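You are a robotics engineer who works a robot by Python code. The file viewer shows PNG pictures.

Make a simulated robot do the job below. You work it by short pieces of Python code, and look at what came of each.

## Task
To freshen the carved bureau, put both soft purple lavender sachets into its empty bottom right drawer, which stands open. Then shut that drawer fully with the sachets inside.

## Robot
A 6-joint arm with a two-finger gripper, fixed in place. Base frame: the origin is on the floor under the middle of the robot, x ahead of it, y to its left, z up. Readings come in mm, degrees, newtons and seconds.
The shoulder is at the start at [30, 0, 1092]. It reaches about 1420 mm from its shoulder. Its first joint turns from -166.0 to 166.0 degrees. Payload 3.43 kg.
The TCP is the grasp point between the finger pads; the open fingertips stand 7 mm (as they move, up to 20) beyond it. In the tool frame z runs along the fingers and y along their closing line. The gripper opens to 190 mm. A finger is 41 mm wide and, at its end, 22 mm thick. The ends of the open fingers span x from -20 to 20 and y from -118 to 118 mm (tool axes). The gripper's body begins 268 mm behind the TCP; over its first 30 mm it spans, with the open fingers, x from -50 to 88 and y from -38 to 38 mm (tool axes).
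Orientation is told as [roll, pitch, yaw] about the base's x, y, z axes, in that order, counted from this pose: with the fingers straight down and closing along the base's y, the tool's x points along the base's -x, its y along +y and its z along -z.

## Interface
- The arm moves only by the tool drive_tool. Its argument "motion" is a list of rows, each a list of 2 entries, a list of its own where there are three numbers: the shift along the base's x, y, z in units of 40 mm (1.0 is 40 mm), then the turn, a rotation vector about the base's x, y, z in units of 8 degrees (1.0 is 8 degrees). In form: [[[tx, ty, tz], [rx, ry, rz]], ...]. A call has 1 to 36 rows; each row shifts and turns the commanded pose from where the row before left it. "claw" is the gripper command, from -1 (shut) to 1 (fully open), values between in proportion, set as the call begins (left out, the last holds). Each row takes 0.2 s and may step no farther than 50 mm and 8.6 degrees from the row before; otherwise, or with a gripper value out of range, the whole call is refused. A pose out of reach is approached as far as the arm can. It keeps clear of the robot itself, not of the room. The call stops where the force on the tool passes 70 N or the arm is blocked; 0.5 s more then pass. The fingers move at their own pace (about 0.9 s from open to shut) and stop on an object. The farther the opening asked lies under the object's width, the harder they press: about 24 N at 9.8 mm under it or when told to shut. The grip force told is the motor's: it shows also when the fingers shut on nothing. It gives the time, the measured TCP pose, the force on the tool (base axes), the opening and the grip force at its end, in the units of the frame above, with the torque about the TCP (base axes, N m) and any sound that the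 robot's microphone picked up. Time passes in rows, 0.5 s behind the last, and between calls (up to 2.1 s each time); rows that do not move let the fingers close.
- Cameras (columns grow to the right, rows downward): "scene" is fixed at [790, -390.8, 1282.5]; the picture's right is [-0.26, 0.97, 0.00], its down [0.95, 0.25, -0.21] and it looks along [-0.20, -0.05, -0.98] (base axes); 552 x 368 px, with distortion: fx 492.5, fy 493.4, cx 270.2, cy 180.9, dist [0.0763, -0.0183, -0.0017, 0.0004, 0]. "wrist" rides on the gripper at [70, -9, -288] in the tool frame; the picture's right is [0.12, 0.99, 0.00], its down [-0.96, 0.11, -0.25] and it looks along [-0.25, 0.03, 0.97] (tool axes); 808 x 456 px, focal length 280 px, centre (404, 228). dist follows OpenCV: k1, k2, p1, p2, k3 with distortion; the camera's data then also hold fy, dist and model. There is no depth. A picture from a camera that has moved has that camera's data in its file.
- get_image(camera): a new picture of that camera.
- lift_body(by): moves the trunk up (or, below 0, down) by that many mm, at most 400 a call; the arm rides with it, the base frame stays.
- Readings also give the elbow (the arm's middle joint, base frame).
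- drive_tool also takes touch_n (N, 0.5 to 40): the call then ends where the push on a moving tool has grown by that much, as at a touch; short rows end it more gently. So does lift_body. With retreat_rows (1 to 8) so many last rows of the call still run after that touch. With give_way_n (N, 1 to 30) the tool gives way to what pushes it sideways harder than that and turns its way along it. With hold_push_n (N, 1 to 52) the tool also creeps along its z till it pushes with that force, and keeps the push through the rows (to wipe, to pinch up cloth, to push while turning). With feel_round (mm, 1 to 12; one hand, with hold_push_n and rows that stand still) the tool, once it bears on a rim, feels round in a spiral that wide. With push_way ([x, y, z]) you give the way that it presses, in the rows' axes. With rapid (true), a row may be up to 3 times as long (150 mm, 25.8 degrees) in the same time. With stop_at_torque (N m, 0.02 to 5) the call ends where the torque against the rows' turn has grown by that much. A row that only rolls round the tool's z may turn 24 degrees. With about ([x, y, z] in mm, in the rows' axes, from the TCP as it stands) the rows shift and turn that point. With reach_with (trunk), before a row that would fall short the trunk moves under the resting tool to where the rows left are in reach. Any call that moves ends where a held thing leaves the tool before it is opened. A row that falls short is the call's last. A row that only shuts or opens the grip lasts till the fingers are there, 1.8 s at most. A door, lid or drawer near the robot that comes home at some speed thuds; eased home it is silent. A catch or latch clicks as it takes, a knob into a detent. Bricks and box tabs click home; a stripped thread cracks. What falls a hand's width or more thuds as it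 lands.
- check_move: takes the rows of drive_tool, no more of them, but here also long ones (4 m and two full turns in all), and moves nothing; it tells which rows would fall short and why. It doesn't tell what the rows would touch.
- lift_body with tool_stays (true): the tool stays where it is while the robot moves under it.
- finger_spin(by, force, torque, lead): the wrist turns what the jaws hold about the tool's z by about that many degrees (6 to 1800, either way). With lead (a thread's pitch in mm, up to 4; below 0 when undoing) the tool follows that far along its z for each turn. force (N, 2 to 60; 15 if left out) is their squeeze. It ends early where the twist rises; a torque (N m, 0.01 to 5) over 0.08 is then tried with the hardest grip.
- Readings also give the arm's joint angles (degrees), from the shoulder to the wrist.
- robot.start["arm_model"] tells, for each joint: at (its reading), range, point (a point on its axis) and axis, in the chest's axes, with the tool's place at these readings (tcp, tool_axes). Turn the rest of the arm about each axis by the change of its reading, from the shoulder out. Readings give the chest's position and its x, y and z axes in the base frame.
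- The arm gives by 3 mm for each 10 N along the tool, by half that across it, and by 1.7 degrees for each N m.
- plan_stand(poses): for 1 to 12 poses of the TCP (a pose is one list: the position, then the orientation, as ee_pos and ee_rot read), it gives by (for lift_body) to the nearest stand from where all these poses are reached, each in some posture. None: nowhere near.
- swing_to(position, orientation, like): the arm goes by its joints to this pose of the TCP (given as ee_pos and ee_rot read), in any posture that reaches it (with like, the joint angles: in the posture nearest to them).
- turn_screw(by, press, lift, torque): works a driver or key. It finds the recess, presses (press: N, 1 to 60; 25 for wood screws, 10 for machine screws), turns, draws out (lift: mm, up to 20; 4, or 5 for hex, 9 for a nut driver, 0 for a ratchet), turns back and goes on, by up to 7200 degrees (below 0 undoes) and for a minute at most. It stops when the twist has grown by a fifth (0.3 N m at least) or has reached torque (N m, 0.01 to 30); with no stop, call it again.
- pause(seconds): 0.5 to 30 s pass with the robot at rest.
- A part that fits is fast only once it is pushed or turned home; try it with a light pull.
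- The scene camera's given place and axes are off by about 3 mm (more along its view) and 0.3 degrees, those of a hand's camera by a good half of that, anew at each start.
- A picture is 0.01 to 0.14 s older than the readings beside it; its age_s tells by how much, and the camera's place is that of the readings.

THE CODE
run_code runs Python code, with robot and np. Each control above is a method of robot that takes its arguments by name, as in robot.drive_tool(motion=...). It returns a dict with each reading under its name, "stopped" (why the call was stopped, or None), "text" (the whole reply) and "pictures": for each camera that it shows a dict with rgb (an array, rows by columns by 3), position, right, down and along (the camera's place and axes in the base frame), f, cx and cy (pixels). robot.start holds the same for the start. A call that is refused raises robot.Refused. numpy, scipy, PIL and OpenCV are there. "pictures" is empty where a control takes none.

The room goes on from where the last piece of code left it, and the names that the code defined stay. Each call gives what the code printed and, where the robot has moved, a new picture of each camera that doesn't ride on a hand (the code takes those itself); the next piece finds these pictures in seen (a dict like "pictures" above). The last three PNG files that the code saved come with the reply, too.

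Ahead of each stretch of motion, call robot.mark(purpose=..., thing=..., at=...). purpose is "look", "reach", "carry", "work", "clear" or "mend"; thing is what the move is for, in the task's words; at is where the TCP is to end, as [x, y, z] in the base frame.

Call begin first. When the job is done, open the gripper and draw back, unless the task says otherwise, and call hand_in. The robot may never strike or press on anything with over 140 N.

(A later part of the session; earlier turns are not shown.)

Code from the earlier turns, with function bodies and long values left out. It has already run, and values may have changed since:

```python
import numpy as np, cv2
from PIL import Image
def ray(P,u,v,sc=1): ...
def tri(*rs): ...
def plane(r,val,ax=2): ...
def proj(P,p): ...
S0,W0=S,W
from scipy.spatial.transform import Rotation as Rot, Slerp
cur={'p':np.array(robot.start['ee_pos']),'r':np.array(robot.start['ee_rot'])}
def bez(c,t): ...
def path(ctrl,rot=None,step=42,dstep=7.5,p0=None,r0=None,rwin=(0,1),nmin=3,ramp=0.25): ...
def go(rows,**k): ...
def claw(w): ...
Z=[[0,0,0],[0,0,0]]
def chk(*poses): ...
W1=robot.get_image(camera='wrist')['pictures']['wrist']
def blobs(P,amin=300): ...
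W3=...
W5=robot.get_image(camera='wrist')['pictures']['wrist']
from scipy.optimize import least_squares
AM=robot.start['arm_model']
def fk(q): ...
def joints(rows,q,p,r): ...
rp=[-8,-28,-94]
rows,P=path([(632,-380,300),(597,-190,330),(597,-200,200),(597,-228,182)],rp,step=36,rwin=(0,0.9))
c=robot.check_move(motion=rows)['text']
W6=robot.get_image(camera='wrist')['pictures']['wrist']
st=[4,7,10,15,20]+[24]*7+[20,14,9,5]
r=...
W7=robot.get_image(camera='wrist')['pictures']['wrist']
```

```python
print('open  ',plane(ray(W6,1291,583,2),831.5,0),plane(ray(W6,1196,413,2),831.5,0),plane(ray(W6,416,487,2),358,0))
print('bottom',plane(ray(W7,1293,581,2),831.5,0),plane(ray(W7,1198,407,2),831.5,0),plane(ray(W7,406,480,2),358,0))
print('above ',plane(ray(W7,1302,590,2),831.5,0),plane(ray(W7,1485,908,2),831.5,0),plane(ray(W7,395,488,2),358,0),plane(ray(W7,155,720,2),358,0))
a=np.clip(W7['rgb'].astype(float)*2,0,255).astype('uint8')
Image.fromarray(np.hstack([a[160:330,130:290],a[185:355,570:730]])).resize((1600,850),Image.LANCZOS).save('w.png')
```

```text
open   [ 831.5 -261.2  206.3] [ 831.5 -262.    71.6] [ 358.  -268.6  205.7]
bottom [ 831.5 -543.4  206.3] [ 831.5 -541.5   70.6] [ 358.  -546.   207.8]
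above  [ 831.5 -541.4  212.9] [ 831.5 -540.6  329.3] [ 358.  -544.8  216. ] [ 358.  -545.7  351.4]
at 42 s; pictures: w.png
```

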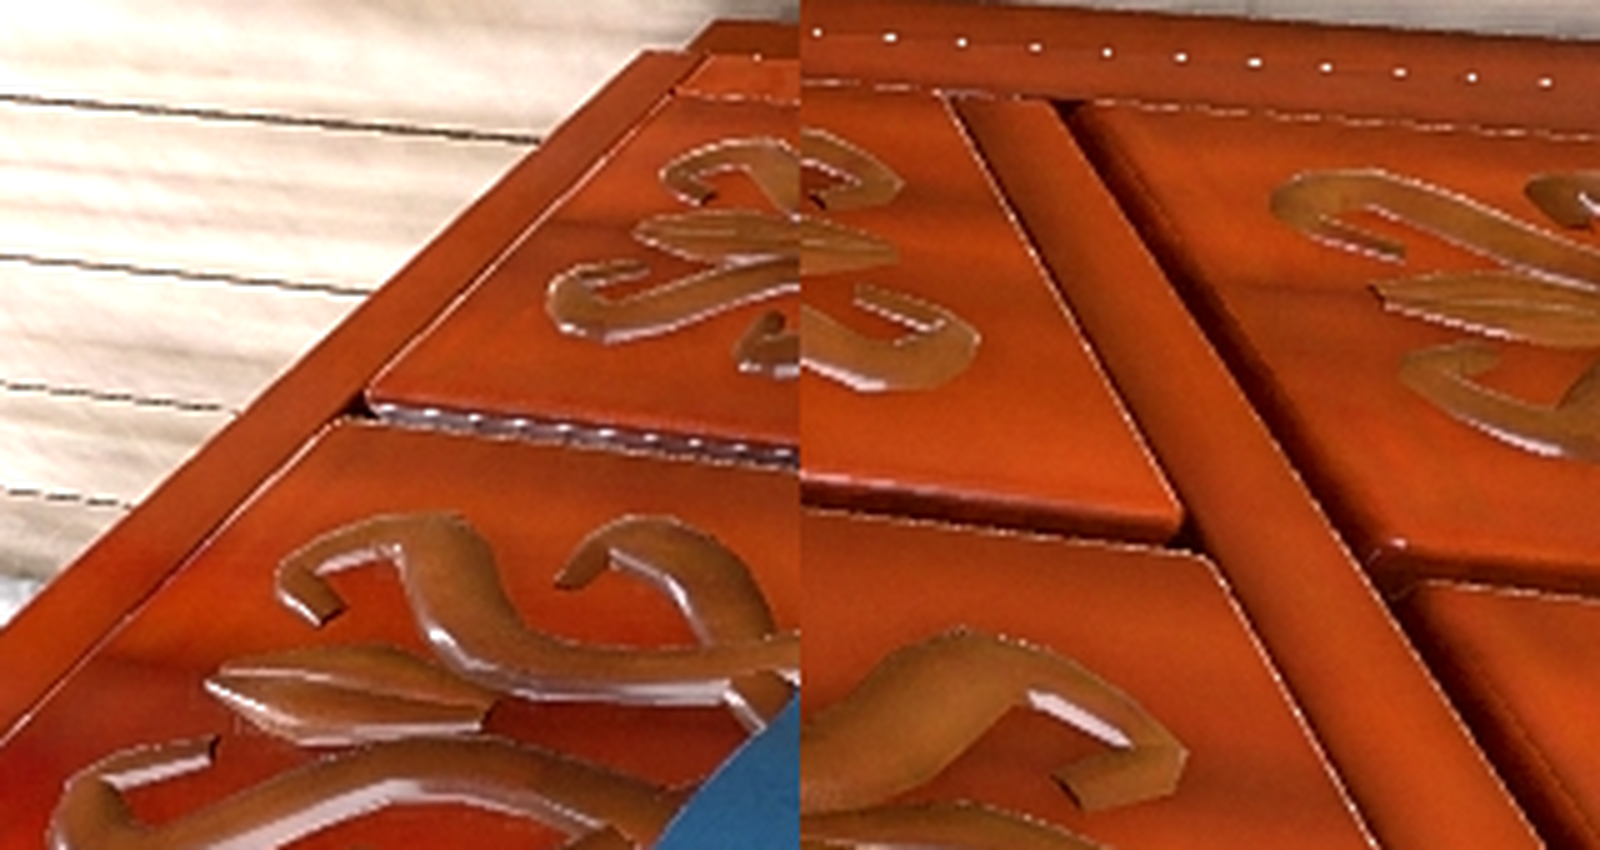

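```python
robot.mark(purpose='clear',thing='bottom right drawer',at=[598,-370,270])
rows,P=path([(598,-475,190)],step=30)
r=go(rows)
rows,P=path([(598,-420,210),(598,-370,270)],step=35)
r=go(rows,claw=1)
W8=robot.get_image(camera='wrist')['pictures']['wrist']
Image.fromarray(W8['rgb']).resize((1616,912),Image.LANCZOS).save('w.png')
S8=robot.get_image(camera='scene')['pictures']['scene']
Image.fromarray(S8['rgb']).resize((1656,1104),Image.LANCZOS).save('s.png')
print(proj(S8,[598,-528,138])*3+1)
```

```text
time: 42.7
ee_pos: [597.3, -474.2, 190.8]
ee_rot: [-8.0, -27.9, -94.3]
force: [0.3, 0.7, -0.3]
ft_torque: [0.0, -0.01, 0.02]
width: 0.0
finger_force: 21.0
joint angles: [24.2, 98.4, 0.0, 68.3, -70.0, 30.9, 138.7]
elbow: [538.0, -228.4, 964.4]
joints allow a turn about the tool's z of: [30.0, -310.0]
trunk travel left (down, up): [-69.0, 371.0]
chest position: [1.3, -0.1, 1090.3]
chest axes: [[1.0, 0.0, -0.001], [0.0, 1.0, 0.0], [0.001, 0.0, 1.0]]
time: 44.2
ee_pos: [598.4, -370.2, 269.1]
ee_rot: [-8.2, -27.9, -94.1]
force: [0.2, 0.4, 0.3]
ft_torque: [0.02, 0.02, 0.0]
width: 189.8
finger_force: 0.0
joint angles: [15.9, 89.0, 0.0, 84.2, -73.2, 30.4, 151.7]
elbow: [577.1, -157.2, 1056.4]
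joints allow a turn about the tool's z of: [20.0, -320.0]
trunk travel left (down, up): [-69.0, 371.0]
chest position: [1.4, -0.1, 1090.2]
chest axes: [[1.0, 0.0, -0.0011], [0.0, 1.0, 0.0001], [0.0011, -0.0001, 1.0]]
[[706.49935164 568.97593307]]
at 44 s; pictures: scene, w.png, s.png
```

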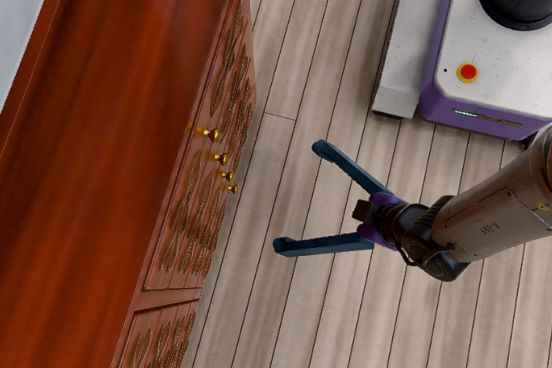

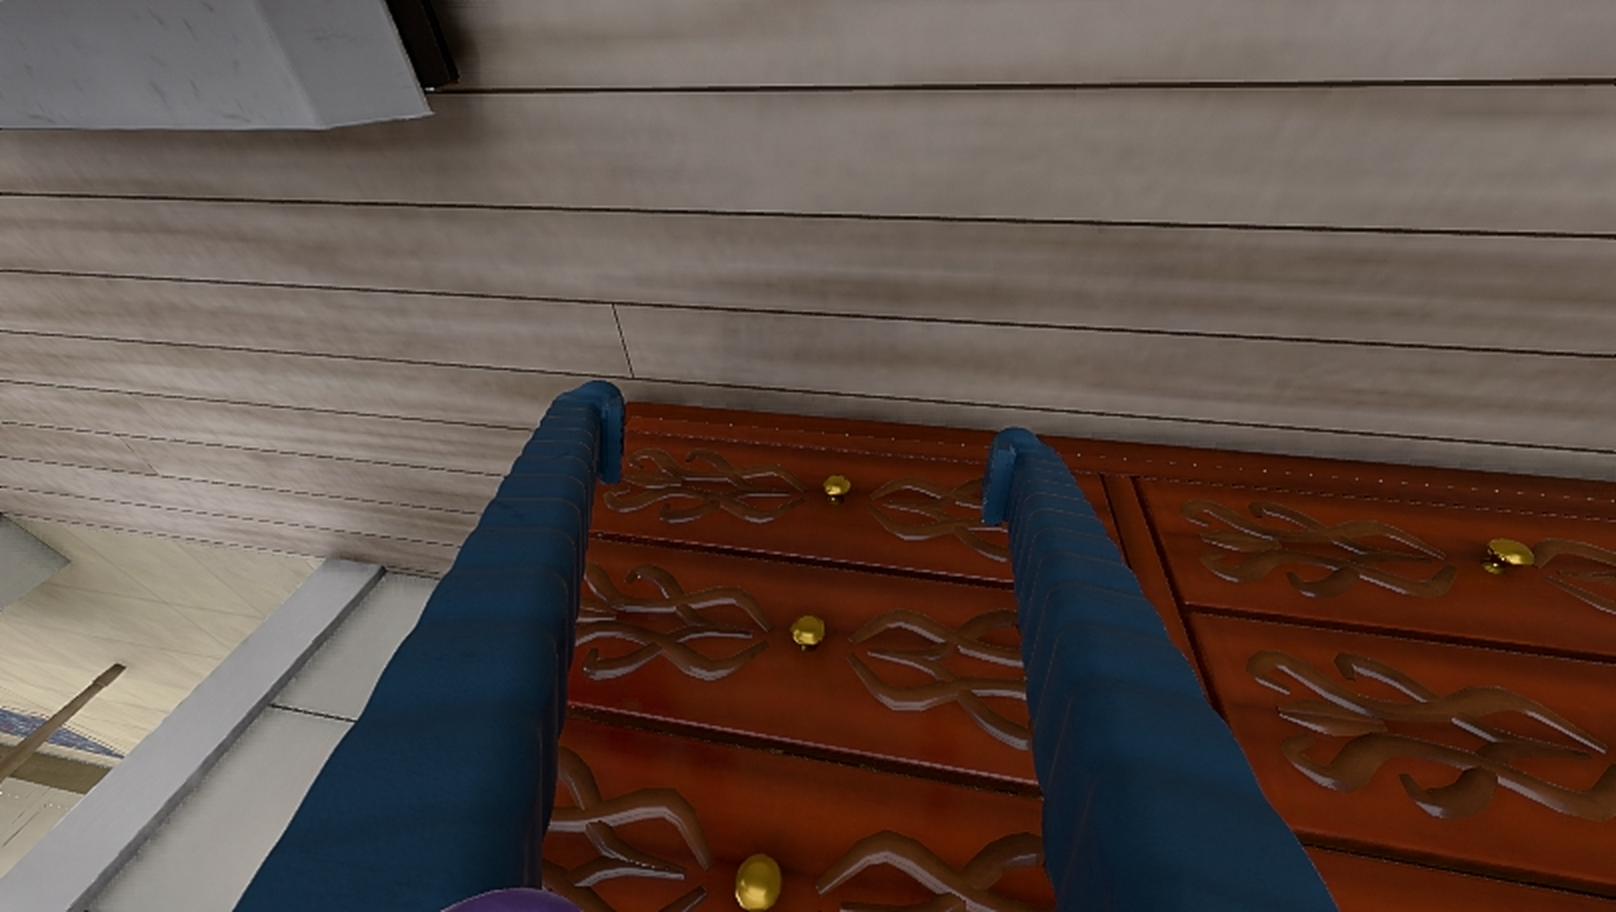

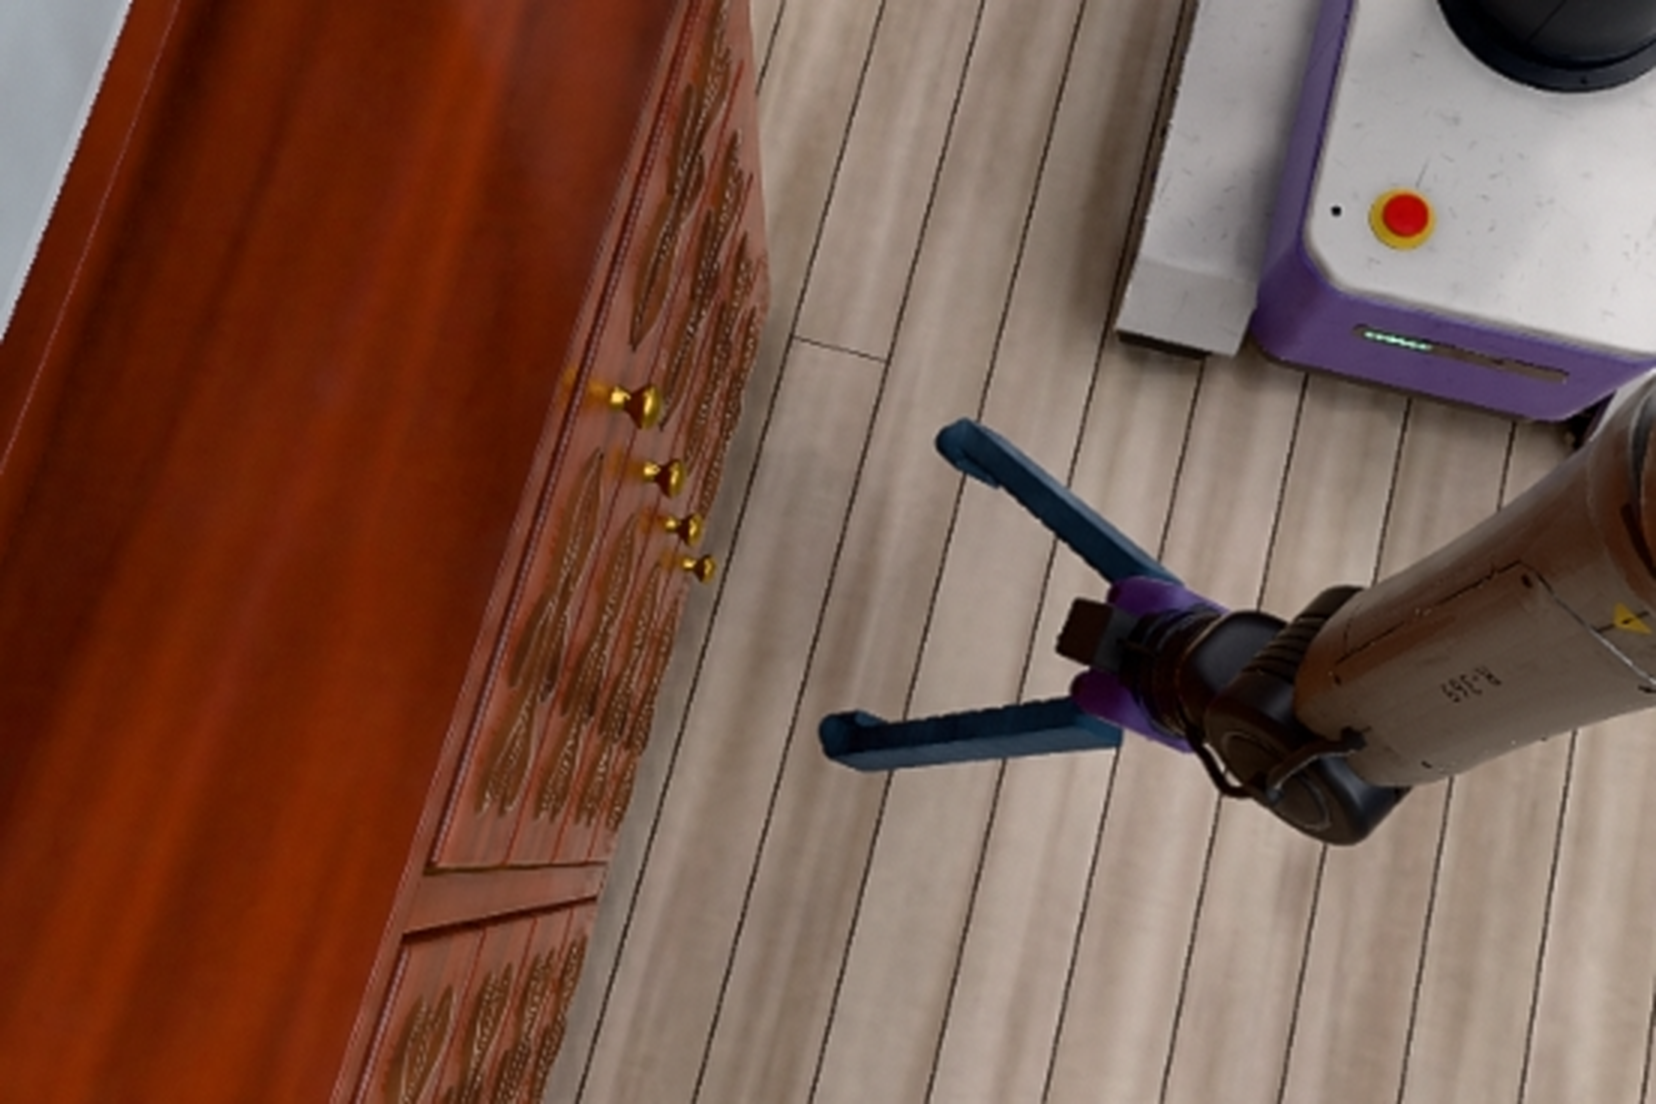

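Request:
hand_in()

```text
Handed in.
```

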